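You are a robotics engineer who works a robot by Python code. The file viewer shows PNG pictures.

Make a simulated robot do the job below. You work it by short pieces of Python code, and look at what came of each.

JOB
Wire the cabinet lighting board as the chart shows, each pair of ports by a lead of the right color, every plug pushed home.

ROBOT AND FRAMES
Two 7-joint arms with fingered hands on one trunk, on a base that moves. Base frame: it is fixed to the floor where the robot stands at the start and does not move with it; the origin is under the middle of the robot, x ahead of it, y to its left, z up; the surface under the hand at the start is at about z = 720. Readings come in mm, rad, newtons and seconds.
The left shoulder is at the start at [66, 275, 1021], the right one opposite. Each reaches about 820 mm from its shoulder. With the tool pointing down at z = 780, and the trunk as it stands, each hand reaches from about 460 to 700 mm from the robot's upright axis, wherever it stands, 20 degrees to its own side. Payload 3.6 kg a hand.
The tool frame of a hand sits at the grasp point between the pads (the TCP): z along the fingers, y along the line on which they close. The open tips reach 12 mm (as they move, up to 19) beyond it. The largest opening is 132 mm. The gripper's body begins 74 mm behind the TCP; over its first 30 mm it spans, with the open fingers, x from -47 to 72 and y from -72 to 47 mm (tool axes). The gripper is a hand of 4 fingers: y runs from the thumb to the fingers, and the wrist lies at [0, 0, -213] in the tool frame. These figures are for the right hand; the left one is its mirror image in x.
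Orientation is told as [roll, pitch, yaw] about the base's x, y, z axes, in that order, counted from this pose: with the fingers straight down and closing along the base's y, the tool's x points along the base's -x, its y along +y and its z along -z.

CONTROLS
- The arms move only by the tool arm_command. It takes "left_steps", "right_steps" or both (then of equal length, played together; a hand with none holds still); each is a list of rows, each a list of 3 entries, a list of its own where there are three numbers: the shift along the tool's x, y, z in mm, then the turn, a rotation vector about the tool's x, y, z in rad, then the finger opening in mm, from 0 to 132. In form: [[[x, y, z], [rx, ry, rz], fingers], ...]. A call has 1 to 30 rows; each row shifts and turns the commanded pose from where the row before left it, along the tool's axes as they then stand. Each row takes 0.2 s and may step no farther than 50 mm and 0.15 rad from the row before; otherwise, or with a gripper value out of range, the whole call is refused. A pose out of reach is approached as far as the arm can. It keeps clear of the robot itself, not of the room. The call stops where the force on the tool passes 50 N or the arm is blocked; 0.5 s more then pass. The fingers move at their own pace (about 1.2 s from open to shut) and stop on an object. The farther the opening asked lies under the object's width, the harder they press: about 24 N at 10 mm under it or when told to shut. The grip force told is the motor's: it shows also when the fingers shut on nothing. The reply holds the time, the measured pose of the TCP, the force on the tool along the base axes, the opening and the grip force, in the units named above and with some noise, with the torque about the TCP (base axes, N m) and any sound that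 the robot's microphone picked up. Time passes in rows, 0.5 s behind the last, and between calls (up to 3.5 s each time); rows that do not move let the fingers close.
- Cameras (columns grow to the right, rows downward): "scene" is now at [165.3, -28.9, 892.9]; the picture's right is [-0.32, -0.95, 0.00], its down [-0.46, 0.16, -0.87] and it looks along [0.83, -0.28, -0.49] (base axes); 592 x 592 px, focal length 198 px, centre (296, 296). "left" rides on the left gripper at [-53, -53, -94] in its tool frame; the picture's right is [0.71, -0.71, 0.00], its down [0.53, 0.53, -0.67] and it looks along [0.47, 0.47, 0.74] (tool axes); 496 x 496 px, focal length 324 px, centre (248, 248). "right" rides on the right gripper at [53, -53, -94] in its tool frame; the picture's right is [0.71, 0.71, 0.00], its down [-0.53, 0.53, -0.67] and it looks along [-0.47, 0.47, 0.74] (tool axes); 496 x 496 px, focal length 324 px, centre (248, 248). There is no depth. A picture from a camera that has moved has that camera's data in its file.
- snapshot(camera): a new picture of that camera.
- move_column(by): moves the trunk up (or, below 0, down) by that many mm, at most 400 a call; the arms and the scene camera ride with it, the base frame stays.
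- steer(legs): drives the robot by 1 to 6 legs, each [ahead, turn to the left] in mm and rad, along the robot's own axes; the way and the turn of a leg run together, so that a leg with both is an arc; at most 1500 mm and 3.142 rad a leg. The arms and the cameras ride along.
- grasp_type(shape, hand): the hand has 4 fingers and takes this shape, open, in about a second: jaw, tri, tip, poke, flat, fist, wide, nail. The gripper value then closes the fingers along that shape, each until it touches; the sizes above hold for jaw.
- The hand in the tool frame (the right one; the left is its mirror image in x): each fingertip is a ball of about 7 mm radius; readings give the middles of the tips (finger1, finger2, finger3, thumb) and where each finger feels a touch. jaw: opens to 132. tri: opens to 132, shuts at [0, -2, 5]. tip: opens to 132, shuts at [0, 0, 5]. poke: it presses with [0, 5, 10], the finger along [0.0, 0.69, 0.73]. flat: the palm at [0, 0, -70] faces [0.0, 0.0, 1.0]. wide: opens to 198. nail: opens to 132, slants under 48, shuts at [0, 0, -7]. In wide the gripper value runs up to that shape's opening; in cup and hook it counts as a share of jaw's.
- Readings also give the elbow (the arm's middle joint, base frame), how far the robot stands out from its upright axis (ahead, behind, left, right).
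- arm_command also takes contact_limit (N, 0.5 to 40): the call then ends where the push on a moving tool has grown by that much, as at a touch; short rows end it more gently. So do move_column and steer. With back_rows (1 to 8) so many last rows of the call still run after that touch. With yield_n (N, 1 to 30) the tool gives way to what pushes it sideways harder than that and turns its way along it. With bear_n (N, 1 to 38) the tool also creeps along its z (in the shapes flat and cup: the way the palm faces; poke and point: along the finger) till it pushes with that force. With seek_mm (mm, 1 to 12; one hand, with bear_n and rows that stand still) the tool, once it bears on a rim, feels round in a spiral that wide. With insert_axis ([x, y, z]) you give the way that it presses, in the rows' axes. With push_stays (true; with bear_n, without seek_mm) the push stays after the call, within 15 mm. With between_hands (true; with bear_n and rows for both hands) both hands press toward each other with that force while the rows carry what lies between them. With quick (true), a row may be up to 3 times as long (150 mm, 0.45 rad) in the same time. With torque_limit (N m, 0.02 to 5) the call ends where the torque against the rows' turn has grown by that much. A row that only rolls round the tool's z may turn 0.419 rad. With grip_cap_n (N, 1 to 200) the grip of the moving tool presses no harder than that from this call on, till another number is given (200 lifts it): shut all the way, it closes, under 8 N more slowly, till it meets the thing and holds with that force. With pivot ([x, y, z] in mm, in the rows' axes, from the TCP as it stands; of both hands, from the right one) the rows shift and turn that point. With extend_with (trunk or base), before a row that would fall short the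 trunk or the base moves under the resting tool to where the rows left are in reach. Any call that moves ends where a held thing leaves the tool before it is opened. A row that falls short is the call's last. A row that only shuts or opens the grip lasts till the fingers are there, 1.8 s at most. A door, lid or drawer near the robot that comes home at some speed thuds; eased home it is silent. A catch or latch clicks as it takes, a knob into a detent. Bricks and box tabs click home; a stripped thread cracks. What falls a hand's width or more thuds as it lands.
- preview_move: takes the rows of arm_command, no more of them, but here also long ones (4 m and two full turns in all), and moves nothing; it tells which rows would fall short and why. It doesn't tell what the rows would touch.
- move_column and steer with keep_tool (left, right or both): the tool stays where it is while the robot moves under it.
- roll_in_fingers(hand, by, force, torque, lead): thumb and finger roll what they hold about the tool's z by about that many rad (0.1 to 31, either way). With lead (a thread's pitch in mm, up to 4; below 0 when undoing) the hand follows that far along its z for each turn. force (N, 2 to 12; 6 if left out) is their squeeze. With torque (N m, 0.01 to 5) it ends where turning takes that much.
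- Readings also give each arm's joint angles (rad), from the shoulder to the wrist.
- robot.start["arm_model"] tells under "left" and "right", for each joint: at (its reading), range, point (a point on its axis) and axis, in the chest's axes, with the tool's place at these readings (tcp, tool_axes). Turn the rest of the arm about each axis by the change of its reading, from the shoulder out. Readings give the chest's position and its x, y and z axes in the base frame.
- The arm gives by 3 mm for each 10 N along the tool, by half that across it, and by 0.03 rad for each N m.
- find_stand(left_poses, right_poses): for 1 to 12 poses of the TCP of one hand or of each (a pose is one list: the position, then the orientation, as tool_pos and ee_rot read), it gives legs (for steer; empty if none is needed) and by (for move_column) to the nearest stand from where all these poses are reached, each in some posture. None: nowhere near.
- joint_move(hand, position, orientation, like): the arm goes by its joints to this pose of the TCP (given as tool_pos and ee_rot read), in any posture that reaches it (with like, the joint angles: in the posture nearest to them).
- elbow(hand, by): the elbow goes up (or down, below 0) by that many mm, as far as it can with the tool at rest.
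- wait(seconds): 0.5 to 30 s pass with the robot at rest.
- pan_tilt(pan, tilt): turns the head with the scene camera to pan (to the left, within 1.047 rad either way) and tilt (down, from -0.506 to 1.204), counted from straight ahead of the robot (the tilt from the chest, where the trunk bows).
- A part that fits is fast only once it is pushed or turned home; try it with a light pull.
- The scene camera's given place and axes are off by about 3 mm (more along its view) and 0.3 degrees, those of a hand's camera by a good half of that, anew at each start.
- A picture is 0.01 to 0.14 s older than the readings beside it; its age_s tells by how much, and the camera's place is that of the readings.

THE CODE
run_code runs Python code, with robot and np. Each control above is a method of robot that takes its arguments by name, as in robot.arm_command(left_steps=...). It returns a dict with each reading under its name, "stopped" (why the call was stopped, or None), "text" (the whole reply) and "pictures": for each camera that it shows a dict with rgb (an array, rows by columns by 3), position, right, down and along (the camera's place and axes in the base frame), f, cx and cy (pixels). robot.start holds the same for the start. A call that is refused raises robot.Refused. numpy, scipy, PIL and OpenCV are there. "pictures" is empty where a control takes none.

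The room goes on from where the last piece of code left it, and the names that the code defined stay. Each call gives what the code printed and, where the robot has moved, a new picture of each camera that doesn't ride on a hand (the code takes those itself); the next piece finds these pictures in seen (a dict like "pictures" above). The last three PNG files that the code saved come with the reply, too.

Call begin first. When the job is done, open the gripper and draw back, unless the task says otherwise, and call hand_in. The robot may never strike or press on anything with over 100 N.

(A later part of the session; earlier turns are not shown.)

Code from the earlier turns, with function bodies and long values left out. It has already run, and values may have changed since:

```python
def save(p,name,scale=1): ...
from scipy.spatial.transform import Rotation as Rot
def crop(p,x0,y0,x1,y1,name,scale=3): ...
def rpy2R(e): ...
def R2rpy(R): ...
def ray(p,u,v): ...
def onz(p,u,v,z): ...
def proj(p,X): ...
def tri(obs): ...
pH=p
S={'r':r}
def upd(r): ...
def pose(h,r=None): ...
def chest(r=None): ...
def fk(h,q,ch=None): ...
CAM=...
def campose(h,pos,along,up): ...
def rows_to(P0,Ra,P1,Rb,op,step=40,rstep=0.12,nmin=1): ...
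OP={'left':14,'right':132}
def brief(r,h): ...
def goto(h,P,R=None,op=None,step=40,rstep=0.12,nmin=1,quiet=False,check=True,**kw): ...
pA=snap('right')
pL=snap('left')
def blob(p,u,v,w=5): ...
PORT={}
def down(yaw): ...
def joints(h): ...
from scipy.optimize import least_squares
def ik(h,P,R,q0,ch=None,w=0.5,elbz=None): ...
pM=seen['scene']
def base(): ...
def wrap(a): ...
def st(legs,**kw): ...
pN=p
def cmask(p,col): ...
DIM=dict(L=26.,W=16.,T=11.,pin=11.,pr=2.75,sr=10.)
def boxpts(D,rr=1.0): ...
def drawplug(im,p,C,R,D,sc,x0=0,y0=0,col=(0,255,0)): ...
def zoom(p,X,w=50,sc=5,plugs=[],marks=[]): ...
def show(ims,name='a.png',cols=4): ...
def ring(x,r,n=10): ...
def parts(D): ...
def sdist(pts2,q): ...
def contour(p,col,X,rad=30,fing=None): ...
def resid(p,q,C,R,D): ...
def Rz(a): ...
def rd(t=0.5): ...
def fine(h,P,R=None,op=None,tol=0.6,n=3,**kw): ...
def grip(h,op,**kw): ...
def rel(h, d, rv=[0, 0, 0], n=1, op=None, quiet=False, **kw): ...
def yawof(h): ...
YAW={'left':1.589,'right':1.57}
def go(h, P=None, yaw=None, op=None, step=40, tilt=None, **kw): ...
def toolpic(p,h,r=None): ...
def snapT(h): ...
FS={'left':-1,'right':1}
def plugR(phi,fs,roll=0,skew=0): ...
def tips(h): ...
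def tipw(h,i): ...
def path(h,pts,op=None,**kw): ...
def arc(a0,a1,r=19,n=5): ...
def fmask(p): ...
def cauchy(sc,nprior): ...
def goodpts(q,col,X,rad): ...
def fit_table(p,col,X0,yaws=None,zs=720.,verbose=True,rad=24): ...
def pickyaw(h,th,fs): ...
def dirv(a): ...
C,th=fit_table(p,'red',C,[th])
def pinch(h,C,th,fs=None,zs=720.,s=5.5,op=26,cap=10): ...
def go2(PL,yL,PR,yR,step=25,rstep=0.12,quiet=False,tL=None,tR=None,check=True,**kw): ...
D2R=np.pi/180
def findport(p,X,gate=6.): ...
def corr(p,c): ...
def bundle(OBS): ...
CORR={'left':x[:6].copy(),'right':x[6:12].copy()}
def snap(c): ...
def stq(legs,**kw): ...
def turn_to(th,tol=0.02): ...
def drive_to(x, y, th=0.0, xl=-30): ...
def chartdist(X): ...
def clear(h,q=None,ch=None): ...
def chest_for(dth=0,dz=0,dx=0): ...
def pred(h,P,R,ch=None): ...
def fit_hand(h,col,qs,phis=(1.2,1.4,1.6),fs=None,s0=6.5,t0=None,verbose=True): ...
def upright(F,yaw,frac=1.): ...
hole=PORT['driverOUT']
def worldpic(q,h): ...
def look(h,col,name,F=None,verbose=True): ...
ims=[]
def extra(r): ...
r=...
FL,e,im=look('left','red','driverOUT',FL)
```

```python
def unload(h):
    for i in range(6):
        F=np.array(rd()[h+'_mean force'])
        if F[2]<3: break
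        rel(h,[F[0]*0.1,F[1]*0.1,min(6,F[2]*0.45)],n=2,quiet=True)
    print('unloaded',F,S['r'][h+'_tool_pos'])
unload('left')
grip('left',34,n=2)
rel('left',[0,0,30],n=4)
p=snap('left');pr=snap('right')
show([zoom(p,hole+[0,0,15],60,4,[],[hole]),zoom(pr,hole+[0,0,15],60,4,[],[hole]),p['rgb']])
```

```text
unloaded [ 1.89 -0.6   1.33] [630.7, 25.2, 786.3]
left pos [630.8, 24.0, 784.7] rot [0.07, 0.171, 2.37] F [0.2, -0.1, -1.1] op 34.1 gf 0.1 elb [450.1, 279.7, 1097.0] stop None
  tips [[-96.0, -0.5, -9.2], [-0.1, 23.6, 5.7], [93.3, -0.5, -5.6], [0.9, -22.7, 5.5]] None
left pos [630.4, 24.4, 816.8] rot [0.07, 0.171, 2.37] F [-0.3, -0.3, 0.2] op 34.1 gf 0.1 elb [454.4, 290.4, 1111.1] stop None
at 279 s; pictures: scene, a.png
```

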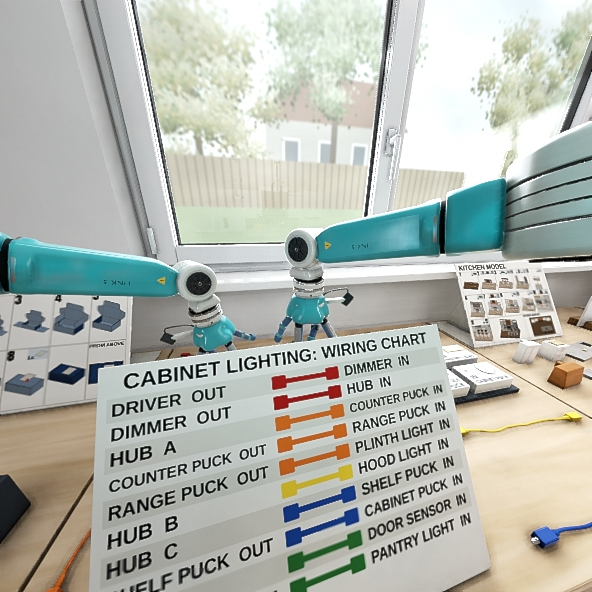

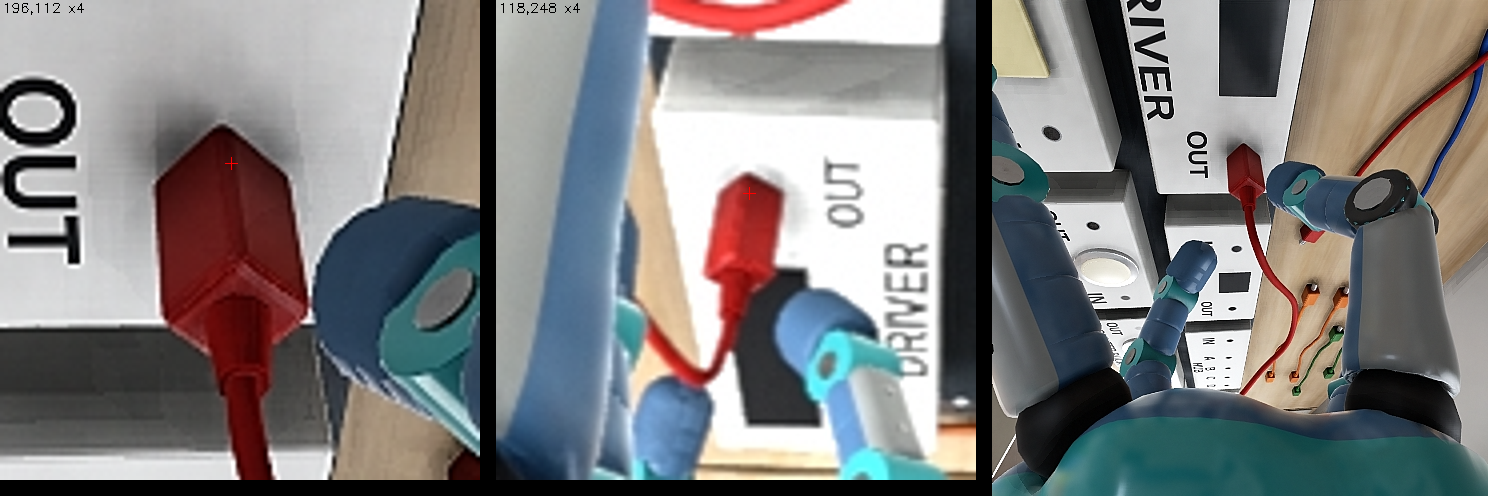

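```python
go('left',[600,60,900],step=20,quiet=True)
go('left',[550,90,920],yaw=125*D2R,quiet=True)
go('right',[585,-120,890],quiet=True)
for dth in (0.35,0.45,0.55):
    ch=chest_for(dth);print(dth,pred('left',[535,0,870],down(125*D2R),ch),pred('right',[610,-90,900],down(-10*D2R),ch),pred('right',[634,-50,783],down(45*D2R),ch))
stq([[0,0.45]],keep_tool='both');print(base(),clear('left'),clear('right'))
upd(robot.grasp_type(shape='wide',hand='left'));OP['left']=198
go('right',[610,-100,900],yaw=-10*D2R,quiet=True);rd()
print(clear('left'),clear('right'))
p,q=snapT('right');pl=snap('left');q2=toolpic(pl,'right')
F1=fit_hand('right','red',q,phis=(0,),t0=-2.3,s0=3)
F2=fit_hand('right','red',[q,q2],phis=(0,),t0=-2.3,s0=3)
show([zoom(q,[0,0,5],60,4,[(F2['C'],F2['R'])]),zoom(q2,[0,0,5],40,6,[(F2['C'],F2['R'])]),pl['rgb']])
```

```text
0.35 ((56, 'hand'), 0.0, 0.99) ((89, 'cam'), 0.0, 1.17) ((44, 'fore'), 0.5, 0.2)
0.45 ((56, 'hand'), 0.0, 0.79) ((89, 'cam'), 0.0, 1.34) ((51, 'upper'), 0.0, 0.76)
0.55 ((56, 'hand'), 0.0, 0.5) ((89, 'cam'), 0.0, 1.49) ((59, 'upper'), 0.0, 1.0)
[ 62.1   -27.8     0.222] (68, 'hand') (101, 'hand')
(38, 'fing') (91, 'cam')
right phi 8.4 s 1.4 w 0.1 t 1.4 roll -8.3 skew 4.7 score 80/299 mid [ 0.5 -0.7  4.8] axis [0.986 0.081 0.145] tip [24.4  1.7  9.7]
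right phi 4.4 s 1.6 w -0.1 t -0.1 roll -5.3 skew 3.6 score 103/348 mid [ 0.5 -0.7  4.8] axis [0.995 0.064 0.077] tip [25.   0.8  6.7]
at 291 s; pictures: scene, a.png
```

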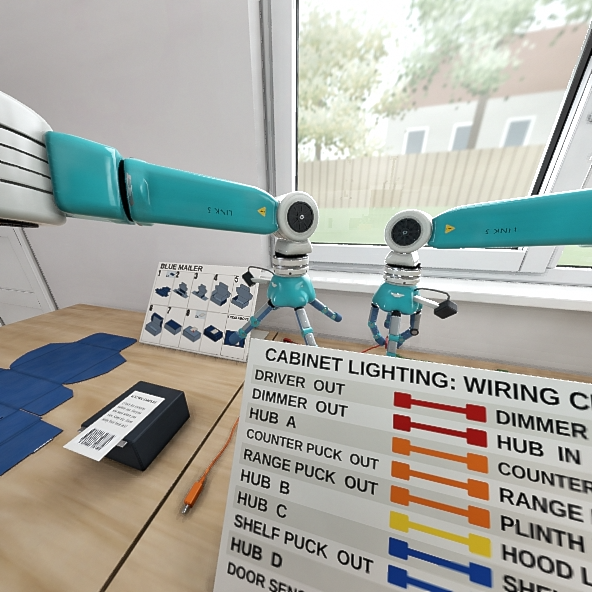

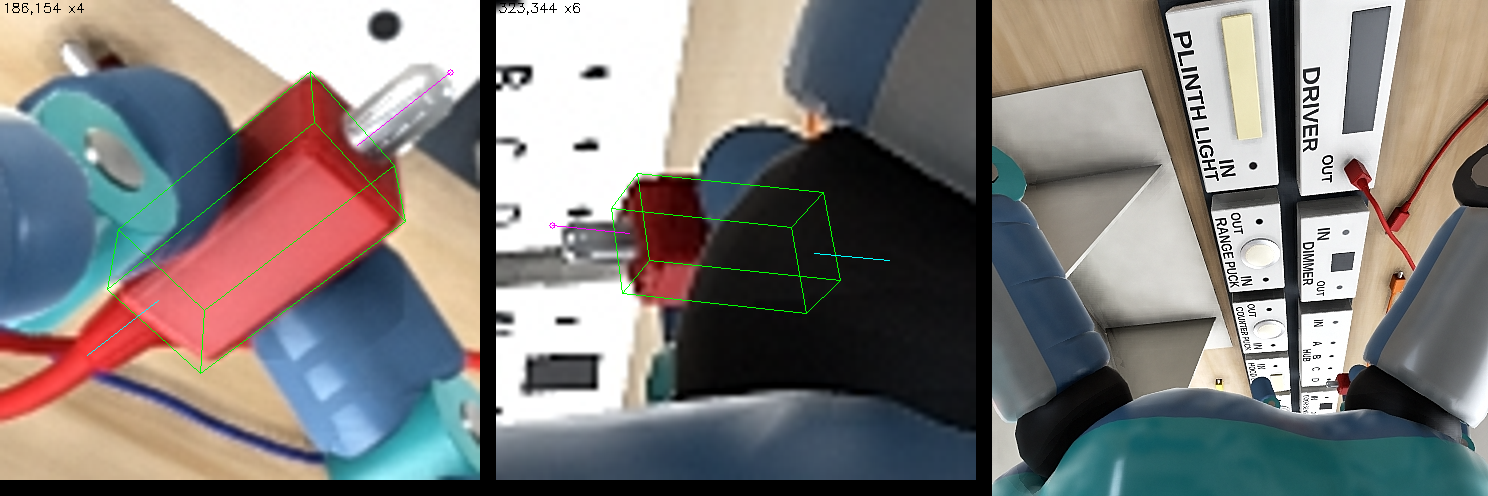

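```python
OTH={'left':'right','right':'left'}
PV={}
def pv_setup(A,s,t,fs=None):
    B=OTH[A];fs=FS[A] if fs is None else fs
    PA,RA=pose(A);T=tips(A);piv=PA+RA@((T[1]+T[3])/2)
    f=RA@np.array([fs,0,0.]);up=-RA[:,2];wv=RA[:,1]
    lever=12.5+s-4;hh=8.3+5.75-t
    PV.update(A=A,B=B,piv=piv,f=f,up=up,r=np.hypot(lever,hh),a0=np.arctan2(hh,lever),lever=lever,hh=hh,wv=wv,fs=fs)
def pv_point(phi,dr=0):
    a=PV['a0']-phi;return PV['piv']+(PV['r']+dr)*(PV['f']*np.cos(a)+PV['up']*np.sin(a))
def pv_off(): return tipw(PV['B'],2)-pose(PV['B'])[0]
def pv_approach():
    B=PV['B'];off=pv_off();out=-off*[1,1,0];out/=np.linalg.norm(out);PV['out']=out
    tgt=pv_point(0)+PV['up']*9+PV['f']*2
    goto(B,tgt-off+out*40,step=25,quiet=True)
    goto(B,tgt-off,step=6,contact_limit=3,quiet=True);rd()
    fine(B,tgt-pv_off(),tol=1.2,n=1)
    print('approach err',(tipw(B,2)-tgt).round(1),'clear',clear('left'),clear('right'))
def pv_arc(p0,p1,n=None):
    B=PV['B'];off=pv_off();n=n or max(2,int(abs(p1-p0)/6)+1)
    r=path(B,[pv_point(a)-off for a in np.radians(np.linspace(p0,p1,n))]);r=rd()
    d=tipw(B,2)-PV['piv'];print('arc',p1,'ball f,w,up',np.round([d@PV['f'],d@PV['wv'],d@PV['up']],1),'F',r[B+'_mean force'],'op',r[PV['A']+'_opening'],tips(PV['A'])[[1,3]].tolist())
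def pv_retreat():
    B=PV['B'];rel(B,PV['f']*8+PV['out']*35,n=4,quiet=True)
pv_setup('right',2,1)
print(pred('left',pv_point(1.5)-pv_off(),pose('left')[1]))
pv_approach()
ims=[zoom(snapT('right')[1],[0,0,10],70,3)]
grip('right',0,grip_cap_n=4,n=2)
pv_arc(-10,40);ims.append(zoom(snapT('right')[1],[0,0,10],70,3))
pv_arc(45,80);ims.append(zoom(snapT('right')[1],[0,0,10],70,3))
grip('right',0,grip_cap_n=12,n=2)
pv_retreat()
p,q=snapT('right');FR=fit_hand('right','red',q,s0=2,t0=-2);ims.append(zoom(q,[0,0,10],52,4,[(FR['C'],FR['R'])]))
show(ims)
```

```text
((56, 'fing'), 0.0, 0.73)
approach err [-0.7  0.5  0. ] clear (39, 'fing') (91, 'cam')
right pos [611.7, -98.8, 899.6] rot [0.002, 0.0, -0.176] F [-0.9, 0.4, -0.1] op 8.5 gf 4.0 elb [461.7, -344.1, 1152.0] stop None
  tips [[76.1, -0.4, 4.2], [0.0, 11.6, 6.0], [-75.2, 0.0, 4.0], [0.8, -11.0, 4.7]] [None, [0.2, 6.3, 4.7], None, [0.4, -6.5, 4.5]]
arc 40 ball f,w,up [15.6  0.3  7.8] F [-0.02, 0.54, 0.74] op 7.7 [[0.0, 11.6, 6.0], [0.8, -11.0, 4.7]]
arc 80 ball f,w,up [ 16.9   0.3 -12.3] F [-0.68, 0.3, -0.32] op 7.0 [[0.6, 8.3, 3.6], [0.4, -9.1, 3.9]]
right pos [612.0, -98.9, 899.9] rot [0.002, 0.0, -0.174] F [0.5, -1.2, 1.0] op 6.8 gf 11.7 elb [462.1, -343.8, 1154.1] stop None
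  tips [[75.9, 0.1, 4.2], [0.3, 7.2, 4.1], [-76.1, -0.2, 4.3], [-0.6, -6.9, 3.6]] [None, [0.5, 6.9, 5.5], None, [-0.3, -5.9, 4.3]]
right phi 59.7 s 1.7 w 0.1 t 1.8 roll 2.9 skew -6.7 score 103/251 mid [-0.2  0.1  3.8] axis [ 0.501 -0.116  0.858] tip [10.7 -2.8 26. ]
at 304 s; pictures: scene, a.png
```

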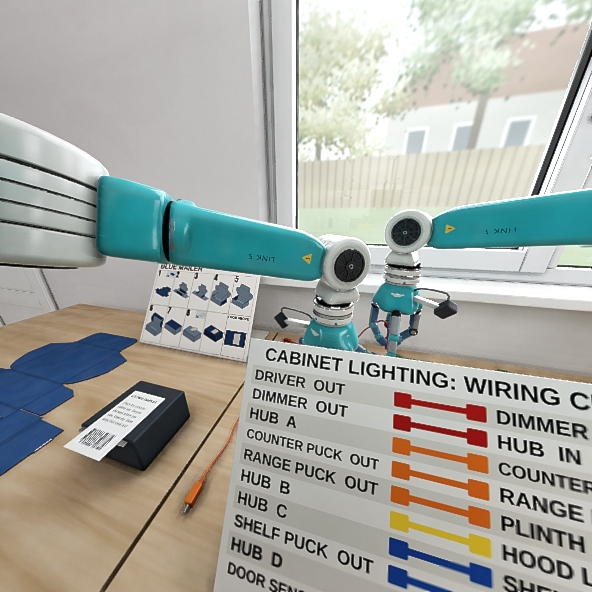

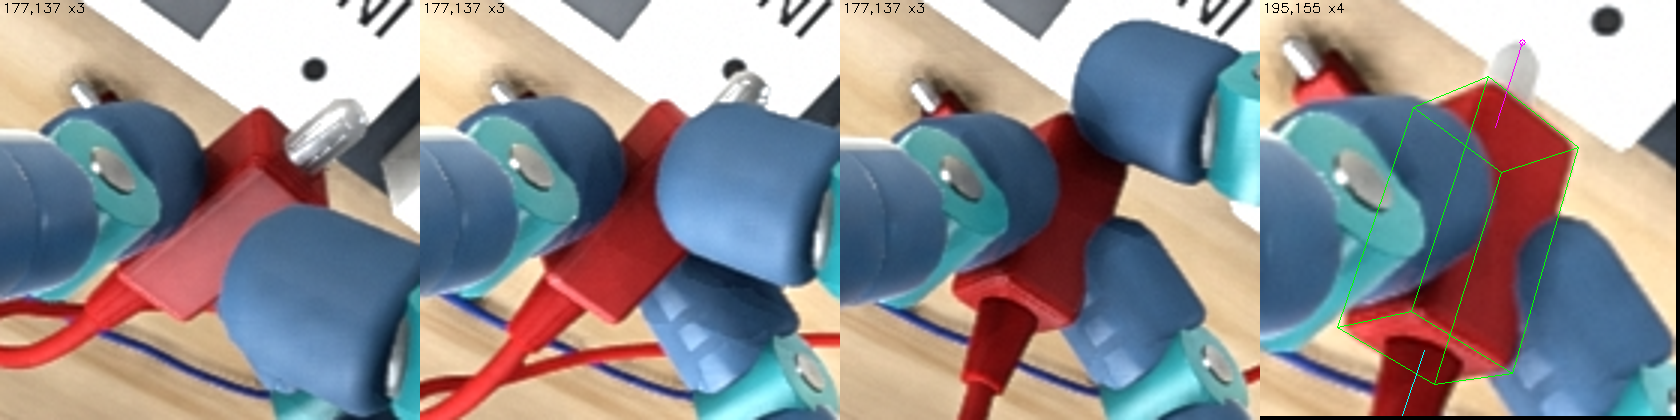

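```python
def pv_ball():
    d=tipw(PV['B'],2)-PV['piv'];return np.array([d@PV['f'],d@PV['wv'],d@PV['up']])
def pv_to(fwu,step=2.,verbose=True):
    d=np.array(fwu,float)-pv_ball();v=PV['f']*d[0]+PV['wv']*d[1]+PV['up']*d[2]
    rel(PV['B'],v,n=int(max(1,np.ceil(np.linalg.norm(v)/step))),quiet=True);r=rd()
    if verbose: print('ball',pv_ball().round(1),'F',r[PV['B']+'_mean force'],'op',r[PV['A']+'_opening'],r.get(PV['B']+'_touch'))
pv_setup('right',2,1.8)
pv_to([26,0,-8],6);pv_to([22,0,-8])
grip('right',0,grip_cap_n=4,n=2)
pv_to([16,0,-10]);pv_to([12.5,0,-10.5])
ims=[zoom(snapT('right')[1],[0,0,10],70,3)]
grip('right',0,grip_cap_n=12,n=2)
pv_retreat()
p,q=snapT('right');FR=fit_hand('right','red',q,s0=2,t0=-2);ims.append(zoom(q,[0,0,10],52,4,[(FR['C'],FR['R'])]))
show(ims)
```

```text
ball [27.9  0.5 -5.6] F [0.05, -0.41, -0.21] op 6.3 None
ball [ 21.7  -1.7 -10.1] F [0.03, 0.36, -0.11] op 6.3 None
right pos [611.7, -98.9, 899.6] rot [0.002, 0.0, -0.176] F [-0.7, -0.1, 0.1] op 6.0 gf 5.1 elb [461.8, -343.0, 1151.7] stop None
  tips [[75.9, 0.1, 4.2], [0.3, 7.2, 4.1], [-75.3, -0.8, 5.1], [0.0, -8.7, 5.0]] [None, [-0.3, 4.6, 4.4], None, [0.1, -8.5, 5.2]]
ball [17.1  0.8 -9.9] F [-0.36, 0.21, 0.26] op 5.1 [None, None, [111.8, -4.1, -17.5], None]
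ball [11.1 -0.1 -8.2] F [-1.07, 0.2, 0.04] op 5.1 [None, None, [111.5, -4.2, -19.9], None]
right pos [611.8, -99.0, 899.5] rot [0.002, 0.0, -0.176] F [1.0, -0.5, -0.4] op 4.2 gf 12.4 elb [462.9, -347.4, 1152.0] stop None
  tips [[75.4, 0.1, 3.1], [0.1, 6.8, 4.5], [-76.5, 0.8, 2.4], [0.0, -7.2, 3.7]] [None, [-1.6, 6.3, 6.7], None, [-0.5, -7.3, 4.3]]
right phi 82.9 s 1.9 w 0.0 t 3.2 roll 2.8 skew -5.5 score 68/231 mid [ 0.  -0.2  4.1] axis [ 0.122 -0.095  0.988] tip [-0.  -2.7 29.1]
at 314 s; pictures: scene, a.png
```

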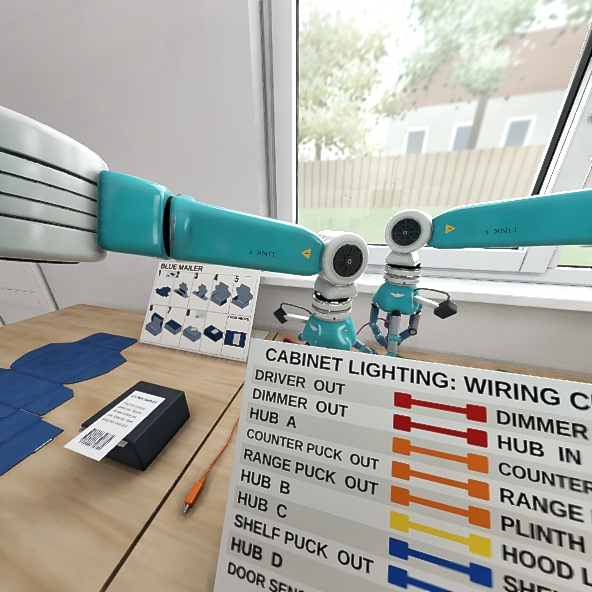

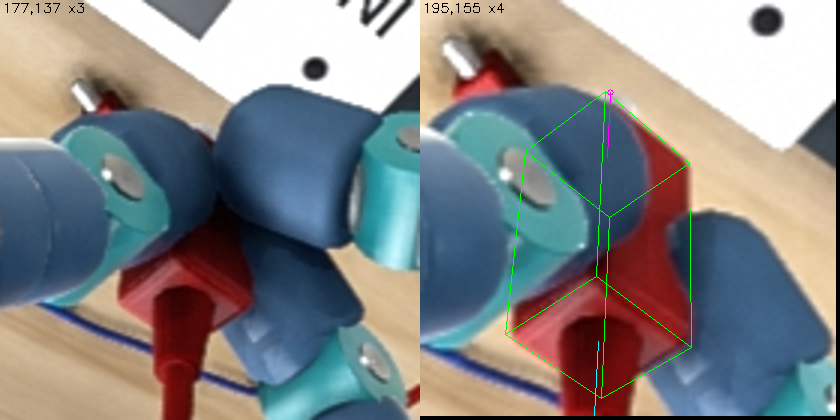

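```python
def hover(h,col,name,yaw,F,z=30):
    Ri=upright(F,yaw);Pi=PORT[name]-Ri@F['tip']
    c=pred(h,Pi-[0,0,14],Ri);print('pred',c)
    assert c[0][0]>8 and c[1]<1.5
    P0=pose(h)[0]
    go(h,[Pi[0],Pi[1],max(Pi[2]+55,min(P0[2],Pi[2]+90))],yaw=yaw,step=25,quiet=True)
    goto(h,Pi+[0,0,z],Ri,step=12,quiet=True,contact_limit=5);rd()
    fine(h,Pi+[0,0,13],Ri,n=1,step=6)
    print('clear',clear('left'),clear('right'))
def servo(h,col,name,F,n=4):
    for i in range(n):
        F,e,im=look(h,col,name,F,verbose=(i==0))
        if np.hypot(*e[:2])<0.8: break
        rel(h,[e[0],e[1],-0.5 if e[2]<-9 else 0.5],quiet=True);rd()
    return F,e,im
rel('left',[0,40,60],n=4,quiet=True)
go('left',[530,150,1060],step=25,quiet=True)
hover('right','red','dimIN',45*D2R,FR)
FR,e,im=servo('right','red','dimIN',FR)
show([im,snap('right')['rgb']])
```

```text
pred ((42, 'upper'), 0.0, 0.95)
clear (77, 'fing') (57, 'upper')
right phi 86.7 s -1.6 w 0.2 t 0.9 roll 4.5 skew -4.4 score 39/253 mid [ 0.  -0.2  4.1] axis [ 0.057 -0.076  0.995] tip [ 0.4 -1.7 25.5]
  hole seen [633.2 -51.9 762. ] tip [633.1 -51.8 777.8] err [  0.1  -0.2 -15.8] axis [ 0.04  0.06 -1.  ]
at 324 s; pictures: scene, a.png
```

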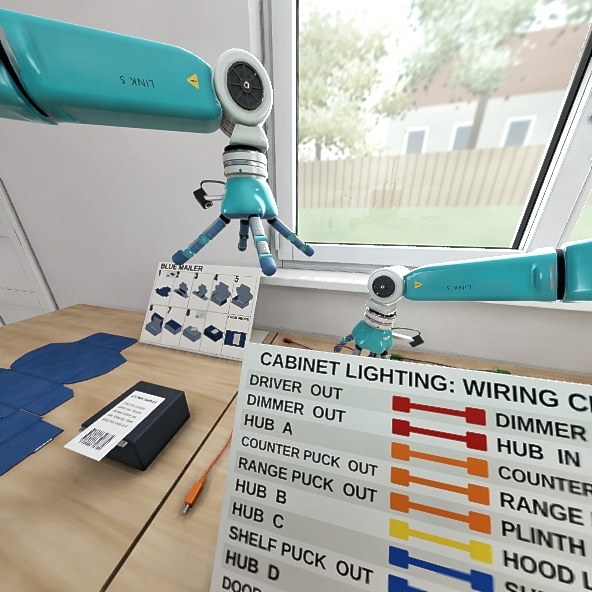

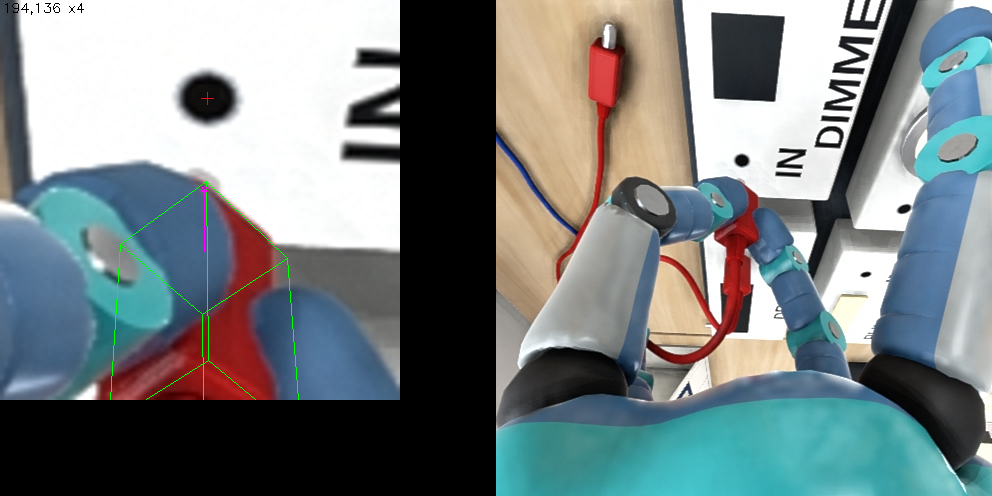

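```python
def refit(h,col,q,F,verbose=True):
    pts=goodpts(q,col,F['C'],24);fs=F.get('fs',FS[h]);x0=F['x'].copy();mid=F['mid']
    def model(x):
        R=plugR(x[0],fs,x[4],x[5]);return mid+R@x[1:4],R
    x=x0.copy()
    for sc,gate in [(1.5,5),(0.7,3)]:
        PP=pts[np.abs(resid(q,pts,*model(x),DIM))<gate]
        if len(PP)<10: break
        x=least_squares(lambda x:np.r_[resid(q,PP,*model(x),DIM),(x-x0)*[20,1,3,1,25,40]],x,loss=cauchy(sc,6),x_scale=[.05,1,1,1,.05,.05],max_nfev=25).x
    C,R=model(x);score=np.exp(-resid(q,pts,C,R,DIM)**2/2).sum();tip=C+R[:,0]*(DIM['L']/2+DIM['pin'])
    if verbose: print(f'{h} refit phi {np.degrees(x[0]):.1f} s {x[1]:.1f} t {x[3]:.1f} skew {np.degrees(x[5]):.1f} score {score:.0f} (was {F["score"]:.0f}) tip',tip.round(1))
    return dict(F,C=C,R=R,phi=x[0],tip=tip,x=x,score=score)
def look(h,col,name,F,verbose=True):
    p,q=snapT(h);w=worldpic(q,h);P,R=pose(h)
    F=refit(h,col,q,F,verbose)
    o=findport(w,PORT[name],4)
    hole=PORT[name] if o is None else onz(w,*o[0],762)
    tip=P+R@F['tip'];e=hole-tip
    print('  hole','seen' if o else 'map',hole.round(1),'tip',tip.round(1),'err',e.round(1),'axis',(R@F['R'][:,0]).round(2))
    return F,e,zoom(w,hole+[0,0,22],55,4,[(P+R@F['C'],R@F['R'])],[hole])
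def tipz(h,F):
    P,R=pose(h);return (P+R@F['tip'])[2]
def push(h,F,cap=18):
    z=tipz(h,F);r=rel(h,[0,0,757.5-z],n=int((z-757.5)/1.5)+1,contact_limit=4,quiet=True);r=rd()
    dep=762-tipz(h,F);print('first depth %.1f'%dep,r[h+'_mean force'])
    if dep<1.5 and r[h+'_mean force'][2]>1.5: print('ON RIM?');return False
    upd(robot.arm_command(**{h+'_steps':[[[0,0,0],[0,0,0],0]]*2},grip_cap_n=cap))
    snapd=False;log=[]
    for i in range(16):
        Fm=np.array(S['r'].get(h+'_mean force',[0,0,0]))
        lat=np.clip(Fm[:2]*0.12,-0.5,0.5)*(np.abs(Fm[:2])>1.2)
        r=rel(h,[lat[0],lat[1],-1.8],quiet=True);hd=r.get('heard');r=rd();hd=hd or r.get('heard')
        Fz=r[h+'_mean force'][2];log.append((round(762-tipz(h,F),1),round(Fz,1))+((hd,) if hd else ()))
        if hd and 'snap' in str(hd): snapd=True
        if (snapd and Fz>11) or Fz>19: break
        if not snapd and Fz>7 and 762-tipz(h,F)<2: print('ON RIM?');break
    print([tuple(float(v) if not isinstance(v,str) else v for v in l) for l in log],'snap',snapd,r[h+'_mean force'])
    return snapd
def release(h,name,up=35):
    unload(h);grip(h,32,n=2)
    rel(h,[0,0,up],n=4,quiet=True);rd()
    p=snap(h);return zoom(p,PORT[name]+[0,0,12],55,4,[],[PORT[name]])
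FR=fit_hand('right','red',q,s0=2,t0=-2)
FR,e,im=servo('right','red','dimIN',FR)
ok=push('right',FR)
ims=[im]
if ok: ims.append(release('right','dimIN'))
ims.append(snap('right')['rgb']);show(ims)
```

```text
right phi 82.9 s 1.9 w 0.0 t 3.2 roll 2.8 skew -5.5 score 68/231 mid [ 0.  -0.2  4.1] axis [ 0.122 -0.095  0.988] tip [-0.  -2.7 29.1]
right refit phi 83.5 s 1.9 t 3.1 skew -4.8 score 56 (was 68) tip [-0.3 -2.3 29.1]
  hole seen [633.2 -51.9 762. ] tip [634.2 -51.2 774.3] err [ -0.9  -0.7 -12.3] axis [ 0.01  0.02 -1.  ]
  hole seen [633.4 -51.6 762. ] tip [633.2 -52.4 775.5] err [  0.2   0.8 -13.5] axis [ 0.01  0.02 -1.  ]
  hole seen [633.4 -51.5 762. ] tip [633.1 -52.3 775.4] err [  0.2   0.8 -13.4] axis [ 0.01  0.02 -1.  ]
  hole seen [632.2 -51.5 762. ] tip [632.5 -49.4 772.9] err [ -0.3  -2.1 -10.9] axis [ 0.01  0.01 -1.  ]
first depth 3.0 [0.36, -1.07, 3.09]
[(3.9, 4.8), (4.9, 7.2), (5.2, 7.8), (7.2, 9.8), (8.6, 8.0, 'snap'), (10.3, 10.6), (10.4, 11.9)] snap True [-1.83, -0.94, 11.88]
unloaded [2.11 0.31 2.87] [630.6, -55.2, 780.2]
right pos [629.0, -54.8, 779.6] rot [0.092, -0.127, 0.783] F [0.2, 0.0, -0.8] op 33.2 gf 0.0 elb [446.7, -295.9, 1090.9] stop None
  tips [[96.1, 0.1, -10.1], [0.5, 22.8, 5.3], [-95.1, 0.4, -9.4], [-0.5, -23.5, 5.6]] None
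at 343 s; pictures: scene, a.png
```

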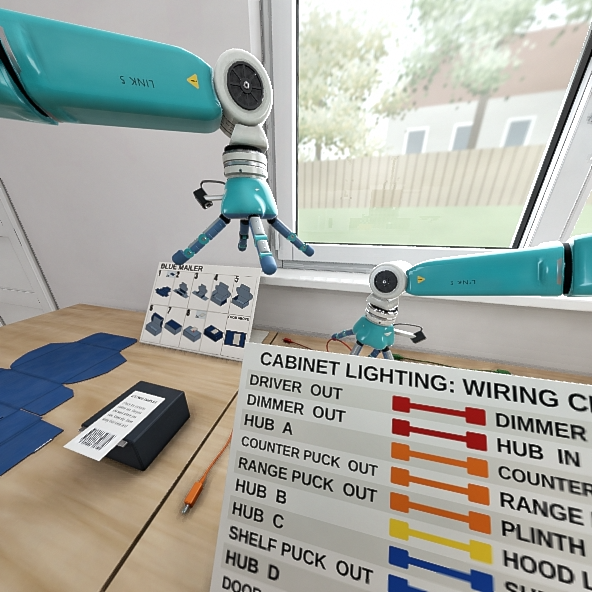

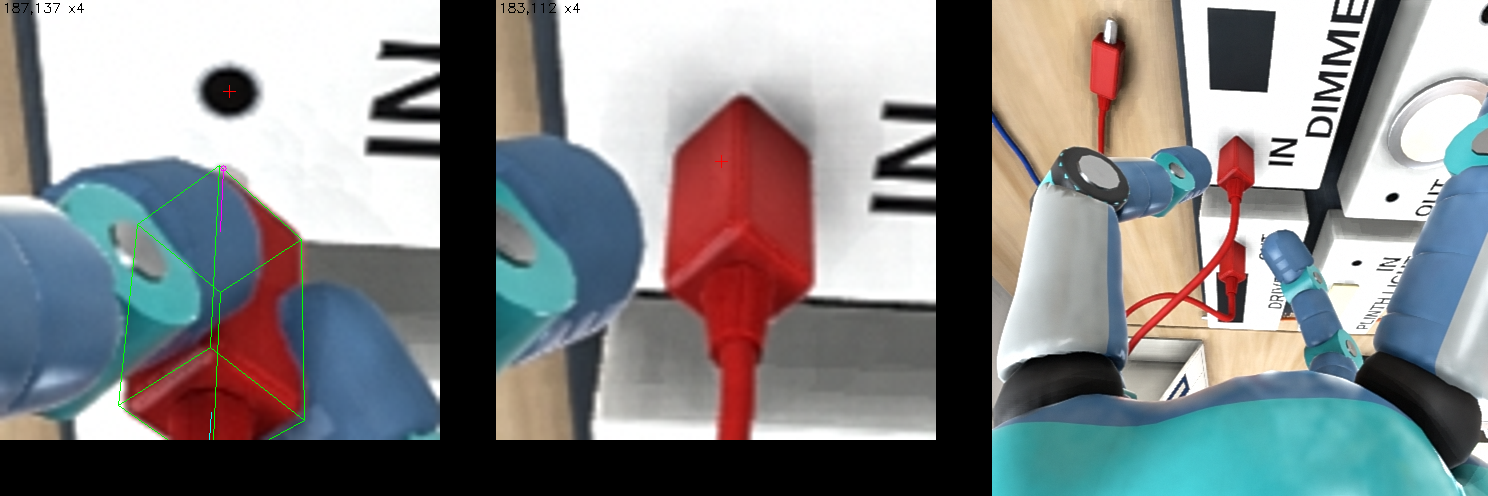

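```python
rel('right',[0,0,60],n=4,quiet=True)
go('right',[600,-150,960],step=25,quiet=True)
p=snap('right')
go('right',[540,-230,1100],quiet=True)
def zz(p,u,v,w=40,sc=6): return zoom(p,(u,v),w,sc)
show([p['rgb'],zz(pH,235,205),zz(pM,125,200),zz(pN,70,170)],cols=4)
```

```text
at 348 s; pictures: scene, a.png
```

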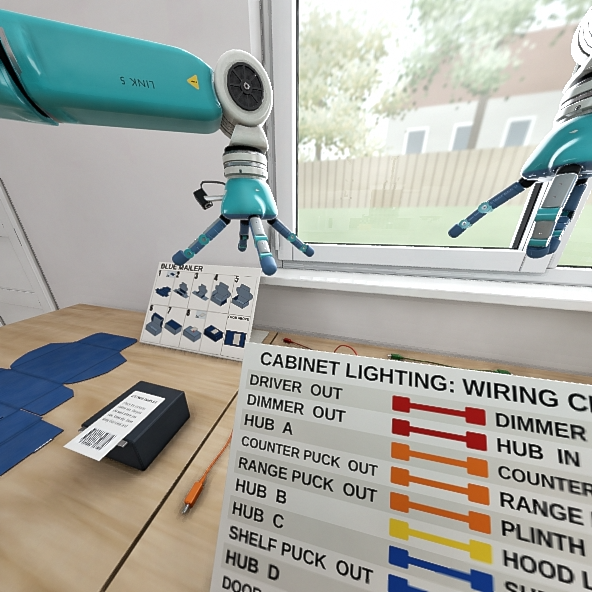

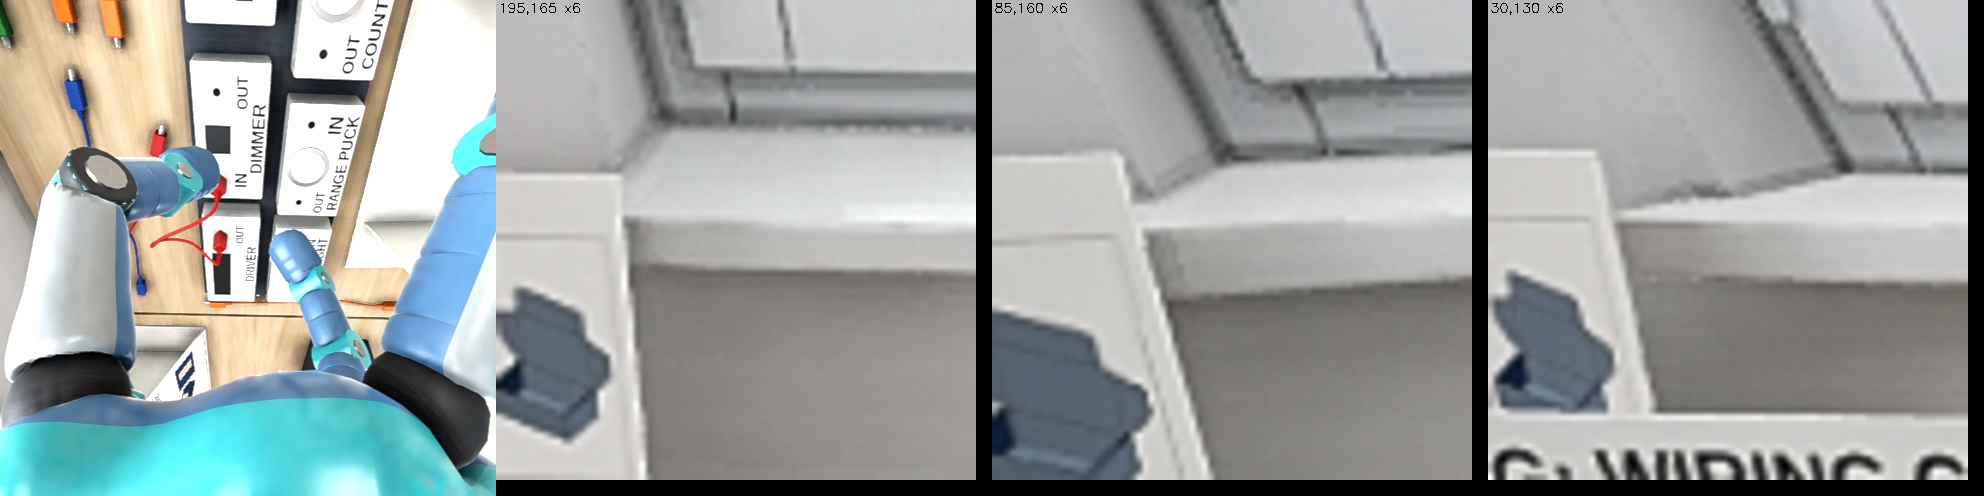

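```python
print('frame corner',tri([(pH,222.5,185.3),(pM,123.7,186.2),(pN,89.5,158.3)]))
print('mailer tr',tri([(pH,195+124/6,165+174/6),(pM,85+126/6,160+151/6),(pN,30+105/6,130+150/6)]))
for z in (880,900,920,940,960):
    print(z,onz(pH,260,202,z),onz(pM,160,160+208/6,z),onz(pN,100,167.3,z), 'low',onz(pH,260,210.3,z-30),onz(pN,100,177,z-30))
print('table back edge',onz(corr(pL,CORR['left']),130,54,720),onz(corr(pL,CORR['left']),480,65,720),onz(corr(pA,CORR['right']),460,64,720))
print('mailer base',onz(corr(pL,CORR['left']),104,61,722),onz(corr(pL,CORR['left']),100,189,722))
```

```text
frame corner (array([994.126, 287.722, 952.862]), [[0.0, -0.4], [0.2, 0.4], [-0.1, 0.1]])
mailer tr (array([825.513, 260.032, 986.048]), [[-0.1, -0.2], [0.4, 0.2], [-0.1, 0.1]])
880 [1009.821  152.774  880.   ] [1207.34   252.568  880.   ] [1233.596  478.998  880.   ] low [997.548 155.404 850.   ] [1177.076  456.522  850.   ]
900 [963.671 144.528 900.   ] [1108.81   226.508  900.   ] [1124.273  381.812  900.   ] low [955.465 147.644 870.   ] [1086.377  373.547  870.   ]
920 [917.521 136.283 920.   ] [1010.279  200.448  920.   ] [1014.951  284.627  920.   ] low [913.382 139.885 890.   ] [995.678 290.573 890.   ]
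940 [871.371 128.037 940.   ] [911.749 174.388 940.   ] [905.628 187.441 940.   ] low [871.298 132.125 910.   ] [904.979 207.598 910.   ]
960 [825.221 119.791 960.   ] [813.219 148.328 960.   ] [796.305  90.256 960.   ] low [829.215 124.365 930.   ] [814.28  124.623 930.   ]
table back edge [887.19  227.029 720.   ] [ 867.108 -294.214  720.   ] [ 848.84  -765.835  720.   ]
mailer base [875.806 265.019 722.   ] [685.396 271.565 722.   ]
at 348 s; pictures: none, as the robot has not moved
```

```python
def silldist(X):
    X=np.atleast_2d(X);xs=843+(X[:,1]-125)*0.0385
    dx=np.maximum(xs-X[:,0],0);dz=np.maximum(np.maximum(920-X[:,2],X[:,2]-954),0)
    return np.minimum(np.hypot(dx,dz),xs+45-X[:,0]+np.where(X[:,2]>954,90,0))
def platedist(X,o,e1,L1,top):
    o=np.array(o,float);e1=np.array(e1,float);e2=np.array(top,float)-o;L2=np.linalg.norm(e2);e2/=L2
    d=np.atleast_2d(X)-o;a=np.clip(d@e1,0,L1);b=np.clip(d@e2,0,L2)
    return np.linalg.norm(d-a[:,None]*e1-b[:,None]*e2,axis=1)
def envdist(X):
    return np.minimum.reduce([chartdist(X),silldist(X),platedist(X,[680,266,720],[0,1,0],430,[826,260,986]),platedist(X,[635,-778,720],[0,-1,0],430,[791,-783,982])])
def clear(h,q=None,ch=None):
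    q=joints(h) if q is None else q
    T,R,pts,_=fk(h,q,ch);t=np.linspace(0,1,12)[:,None];seg=lambda a,b:a+t*(b-a)
    cam=T+R@(CAM[h][0]*[1.15,1.15,1.1])
    c=dict(upper=envdist(seg(pts[1],pts[3])).min()-65,fore=envdist(seg(pts[3],pts[5])).min()-52,hand=envdist(seg(pts[5],T-70*R[:,2])).min()-52,cam=envdist(cam).min()-25)
    tp=tips(h);c['fing']=min(envdist(seg(T+R@(0.35*f+[0,0,-72]),T+R@f)).min() for f in tp)-15
    k=min(c,key=c.get);return round(float(c[k])),k
upd(robot.grasp_type(shape='tip',hand='left'));OP['left']=30
go('left',[540,120,1090],yaw=45*D2R,quiet=True)
go('right',[480,-260,1110],quiet=True)
y0=YAW['left'];b0=base()[2]
stq([[0,-0.8-b0]],keep_tool='left');YAW['right']+=base()[2]-b0
print(base(),clear('left'),clear('right'),joints('left'))
r=upd(robot.move_column(by=-40,keep_tool='both'))
def tilted(yaw,deg): return Rot.from_rotvec([0,-deg*D2R,0]).as_matrix()@down(yaw)
print(tilted(0,12)[:,2])
for yw in (-100,-90,80):
  for tl in (10,14):
    R=tilted(yw*D2R,tl);q,e=ik('left',np.array([821,172,735.]),R,np.r_[joints('left')[:6],yw*D2R-1.2]);print(yw,tl,clear('left',q),e,q)
```

```text
[96.9   3.5  -0.79] (109, 'fing') (346, 'fing') [ 0.916  2.185 -0.768  2.51  -1.093  1.318  0.67 ]
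[ 0.208  0.    -0.978]
-100 10 (4, 'hand') 0.002692296260908871 [ 0.556  1.367 -1.12   1.275 -1.696  0.832 -2.433]
-100 14 (16, 'hand') 0.003419396625862262 [ 0.507  1.383 -1.083  1.346 -1.831  0.791 -2.313]
-90 10 (4, 'hand') 0.0026921893362650794 [ 0.556  1.367 -1.12   1.275 -1.696  0.832 -2.258]
-90 14 (16, 'hand') 0.0034190726768626944 [ 0.507  1.383 -1.083  1.346 -1.831  0.791 -2.139]
80 10 (-6, 'cam') 0.0026913127649194233 [ 0.556  1.367 -1.12   1.275 -1.696  0.832  0.709]
80 14 (2, 'cam') 0.0034183052528501804 [ 0.507  1.383 -1.083  1.346 -1.831  0.791  0.828]
at 364 s; pictures: scene
```

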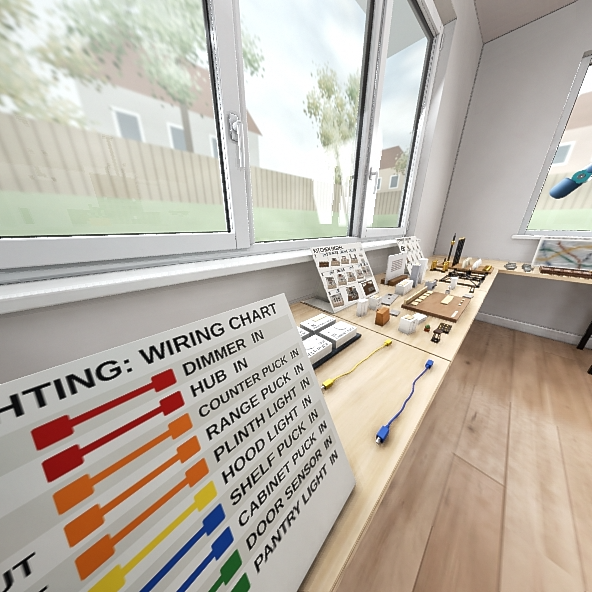

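```python
def safe(h,P,R,minc=8,n=4):
    P0,Ra=pose(h);q=joints(h);rv=Rot.from_matrix(Ra.T@R).as_rotvec();out=[]
    for t in np.linspace(0,1,n+1)[1:]:
        q,e=ik(h,P0+t*(np.array(P)-P0),Ra@Rot.from_rotvec(rv*t).as_matrix(),q);out.append(clear(h,q))
    c=min(out)
    if c[0]<minc: raise RuntimeError(f'clearance {out}')
    return c
def sgo(h,P,yaw=None,tilt=0,minc=8,**kw):
    yaw=YAW[h]+wrap(yawof(h)-YAW[h]) if yaw is None else yaw
    R=tilted(yaw,tilt) if np.isscalar(tilt) else Rot.from_rotvec(tilt).as_matrix()@down(yaw)
    assert abs(yaw-YAW[h])<3.0
    c=safe(h,P,R,minc);r=goto(h,P,R,quiet=True,**kw);YAW[h]=yaw
    print(h,r[h+'_tool_pos'],'pred',c,'now',clear(h));return r
sgo('left',[660,150,1050],-20*D2R)
sgo('left',[700,160,950],-104*D2R,14,step=25)
sgo('left',[760,165,830],-104*D2R,14,step=20)
sgo('left',[800,170,785],-104*D2R,14,step=10,contact_limit=4);rd()
p=snap('left');C,th=fit_table(p,'red',[821,177],[76*D2R])
upd(robot.pan_tilt(pan=1.0,tilt=0.3))
show([zoom(p,C,50,5,[(C,Rz(th))]),p['rgb']])
```

```text
left [659.5, 149.4, 1050.1] pred (105, 'fing') now (126, 'fing')
left [700.3, 160.9, 950.5] pred (66, 'fing') now (66, 'fing')
Traceback (most recent call last):
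  File "code52", line 17, in <module>
    sgo('left',[760,165,830],-104*D2R,14,step=20)
    ~~~^^^^^^^^^^^^^^^^^^^^^^^^^^^^^^^^^^^^^^^^^^
  File "code52", line 13, in sgo
    c=safe(h,P,R,minc);r=goto(h,P,R,quiet=True,**kw);YAW[h]=yaw
  File "code52", line 7, in safe
    if c[0]<minc: raise RuntimeError(f'clearance {out}')
                  ^^^^^^^^^^^^^^^^^^^^^^^^^^^^^^^^^^^^^^
RuntimeError: clearance [(39, 'fing'), (12, 'fing'), (-5, 'fing'), (13, 'fing')]
at 369 s; pictures: scene
```

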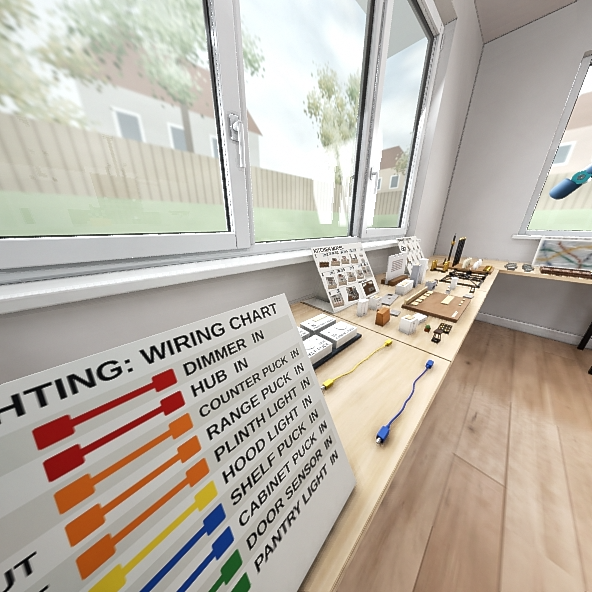

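```python
sgo('left',[720,120,920],-104*D2R,14,step=20)
sgo('left',[790,120,790],-104*D2R,14,step=15)
sgo('left',[805,165,780],-104*D2R,14,step=10,contact_limit=4);rd()
p=snap('left');C,th=fit_table(p,'red',[821,177],[76*D2R])
upd(robot.pan_tilt(pan=1.0,tilt=0.3))
show([zoom(p,C,50,5,[(C,Rz(th))]),p['rgb']])
```

```text
left [718.1, 120.4, 921.7] pred (55, 'fing') now (57, 'fing')
left [793.5, 119.3, 788.5] pred (31, 'hand') now (29, 'hand')
left [804.4, 165.9, 781.4] pred (20, 'hand') now (21, 'hand')
red at 822.3 176.5 dir 77.7 score 79/173
at 377 s; pictures: scene, a.png
```

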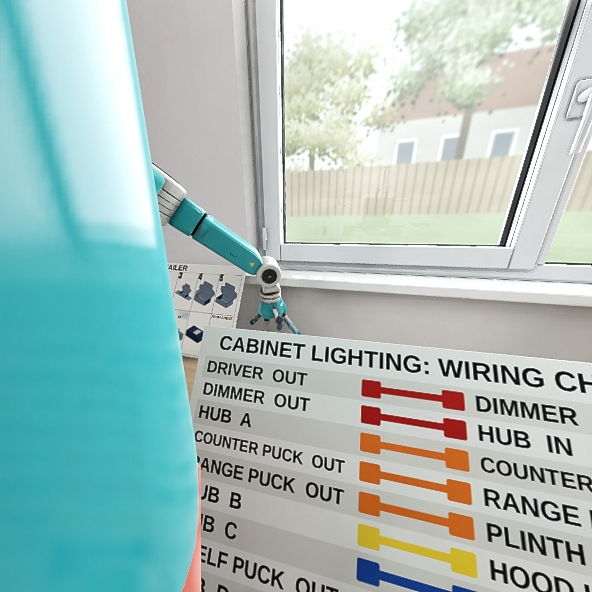

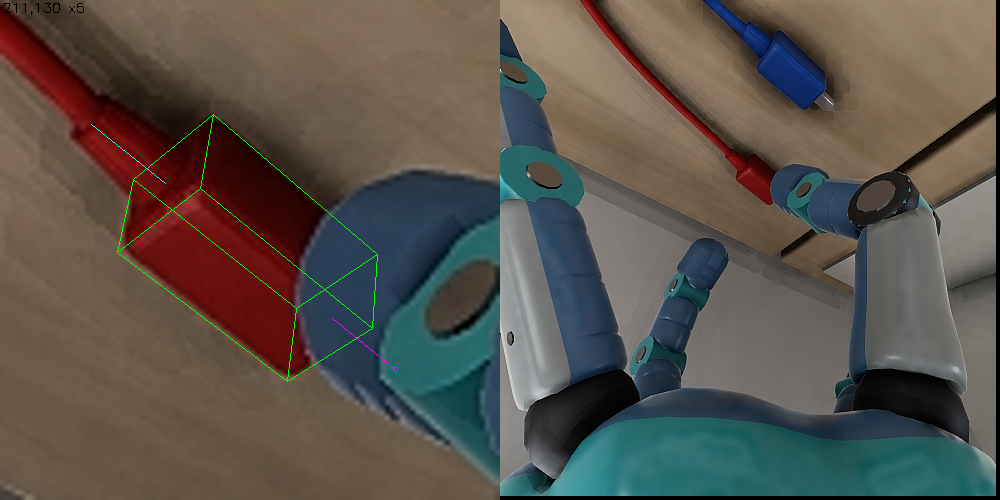

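```python
def tpinch(h,C,th,fs,deg,s=2.,cap=12,zs=720.,minc=5):
    yw=pickyaw(h,th,fs);ax=dirv(th);ax=ax*(-1 if ax[1]>0 else 1)
    tv=ax*deg*D2R;R=Rot.from_rotvec(tv).as_matrix()@down(yw)
    P=C-s*dirv(th)-5*R[:,2];P[2]=zs+30
    sgo(h,P,yw,tv,minc=minc,op=24,step=8,contact_limit=4);rd();fine(h,P,R,tol=1,n=2)
    P[2]=zs+12;r=goto(h,P,R,step=2,contact_limit=2.5,quiet=True);print('down',r[h+'_tool_pos'],r.get(h+'_touch'),clear(h))
    grip(h,16,n=2)
    r=rel(h,[0,0,-3],n=3,contact_limit=2.5,quiet=True);print('down',r[h+'_tool_pos'],r.get(h+'_touch'),r[h+'_contact_force'])
    grip(h,0,grip_cap_n=cap,n=4)
tpinch('left',C,th,1,13)
rel('left',[-8,-2,25],n=5);rd()
p=snap('left');show([zoom(p,pose('left')[0],60,4),p['rgb']])
```

```text
left [821.2, 174.0, 748.1] pred (9, 'hand') now (9, 'hand')
left pos [818.4, 176.0, 737.9] rot [0.228, -0.002, -1.788] F [0.2, 0.3, 1.2] op 23.5 gf 0.1 elb [593.6, 325.5, 1127.5] stop stopped in row 9 (left hand): the force on the tool changed by as much as was asked; the commanded pose now lies on the row's line, as far along as the tool got
down [818.4, 176.0, 737.9] [None, None, None, [-0.3, -19.6, 12.8]] (15, 'hand')
left pos [818.2, 174.0, 738.9] rot [0.231, -0.002, -1.788] F [-0.6, -0.8, 4.2] op 16.1 gf 3.2 elb [593.3, 326.5, 1128.2] stop None
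  tips [[-86.1, -0.5, -1.3], [0.3, 8.2, 2.0], [85.4, -0.8, -0.4], [0.5, -11.1, 3.2]] [None, [1.5, 6.1, 6.5], None, [-0.2, -7.8, 5.0]]
left pos [820.1, 174.7, 737.0] rot [0.231, -0.002, -1.788] F [0.1, 0.1, -0.2] op 16.2 gf 0.1 elb [595.9, 323.2, 1125.1] stop stopped in row 3 (left hand): the held thing left the tool; the commanded pose is now the measured one
down [820.1, 174.7, 737.0] None [0.1, 0.1, -0.2]
left pos [820.3, 174.6, 737.0] rot [0.231, -0.002, -1.788] F [0.8, 0.0, -0.2] op 12.8 gf 12.5 elb [595.9, 323.2, 1125.1] stop None
  tips [[-85.1, 0.5, -0.7], [-0.3, 11.6, 3.7], [86.3, 0.8, -1.0], [-0.4, -10.4, 4.1]] [None, [0.9, 7.4, 5.1], None, [0.1, -7.4, 4.0]]
left pos [810.6, 170.7, 761.1] rot [0.232, 0.0, -1.789] F [0.5, 0.2, 0.0] op 12.8 gf 12.1 elb [592.0, 334.1, 1150.0] stop None
at 390 s; pictures: scene, a.png
```

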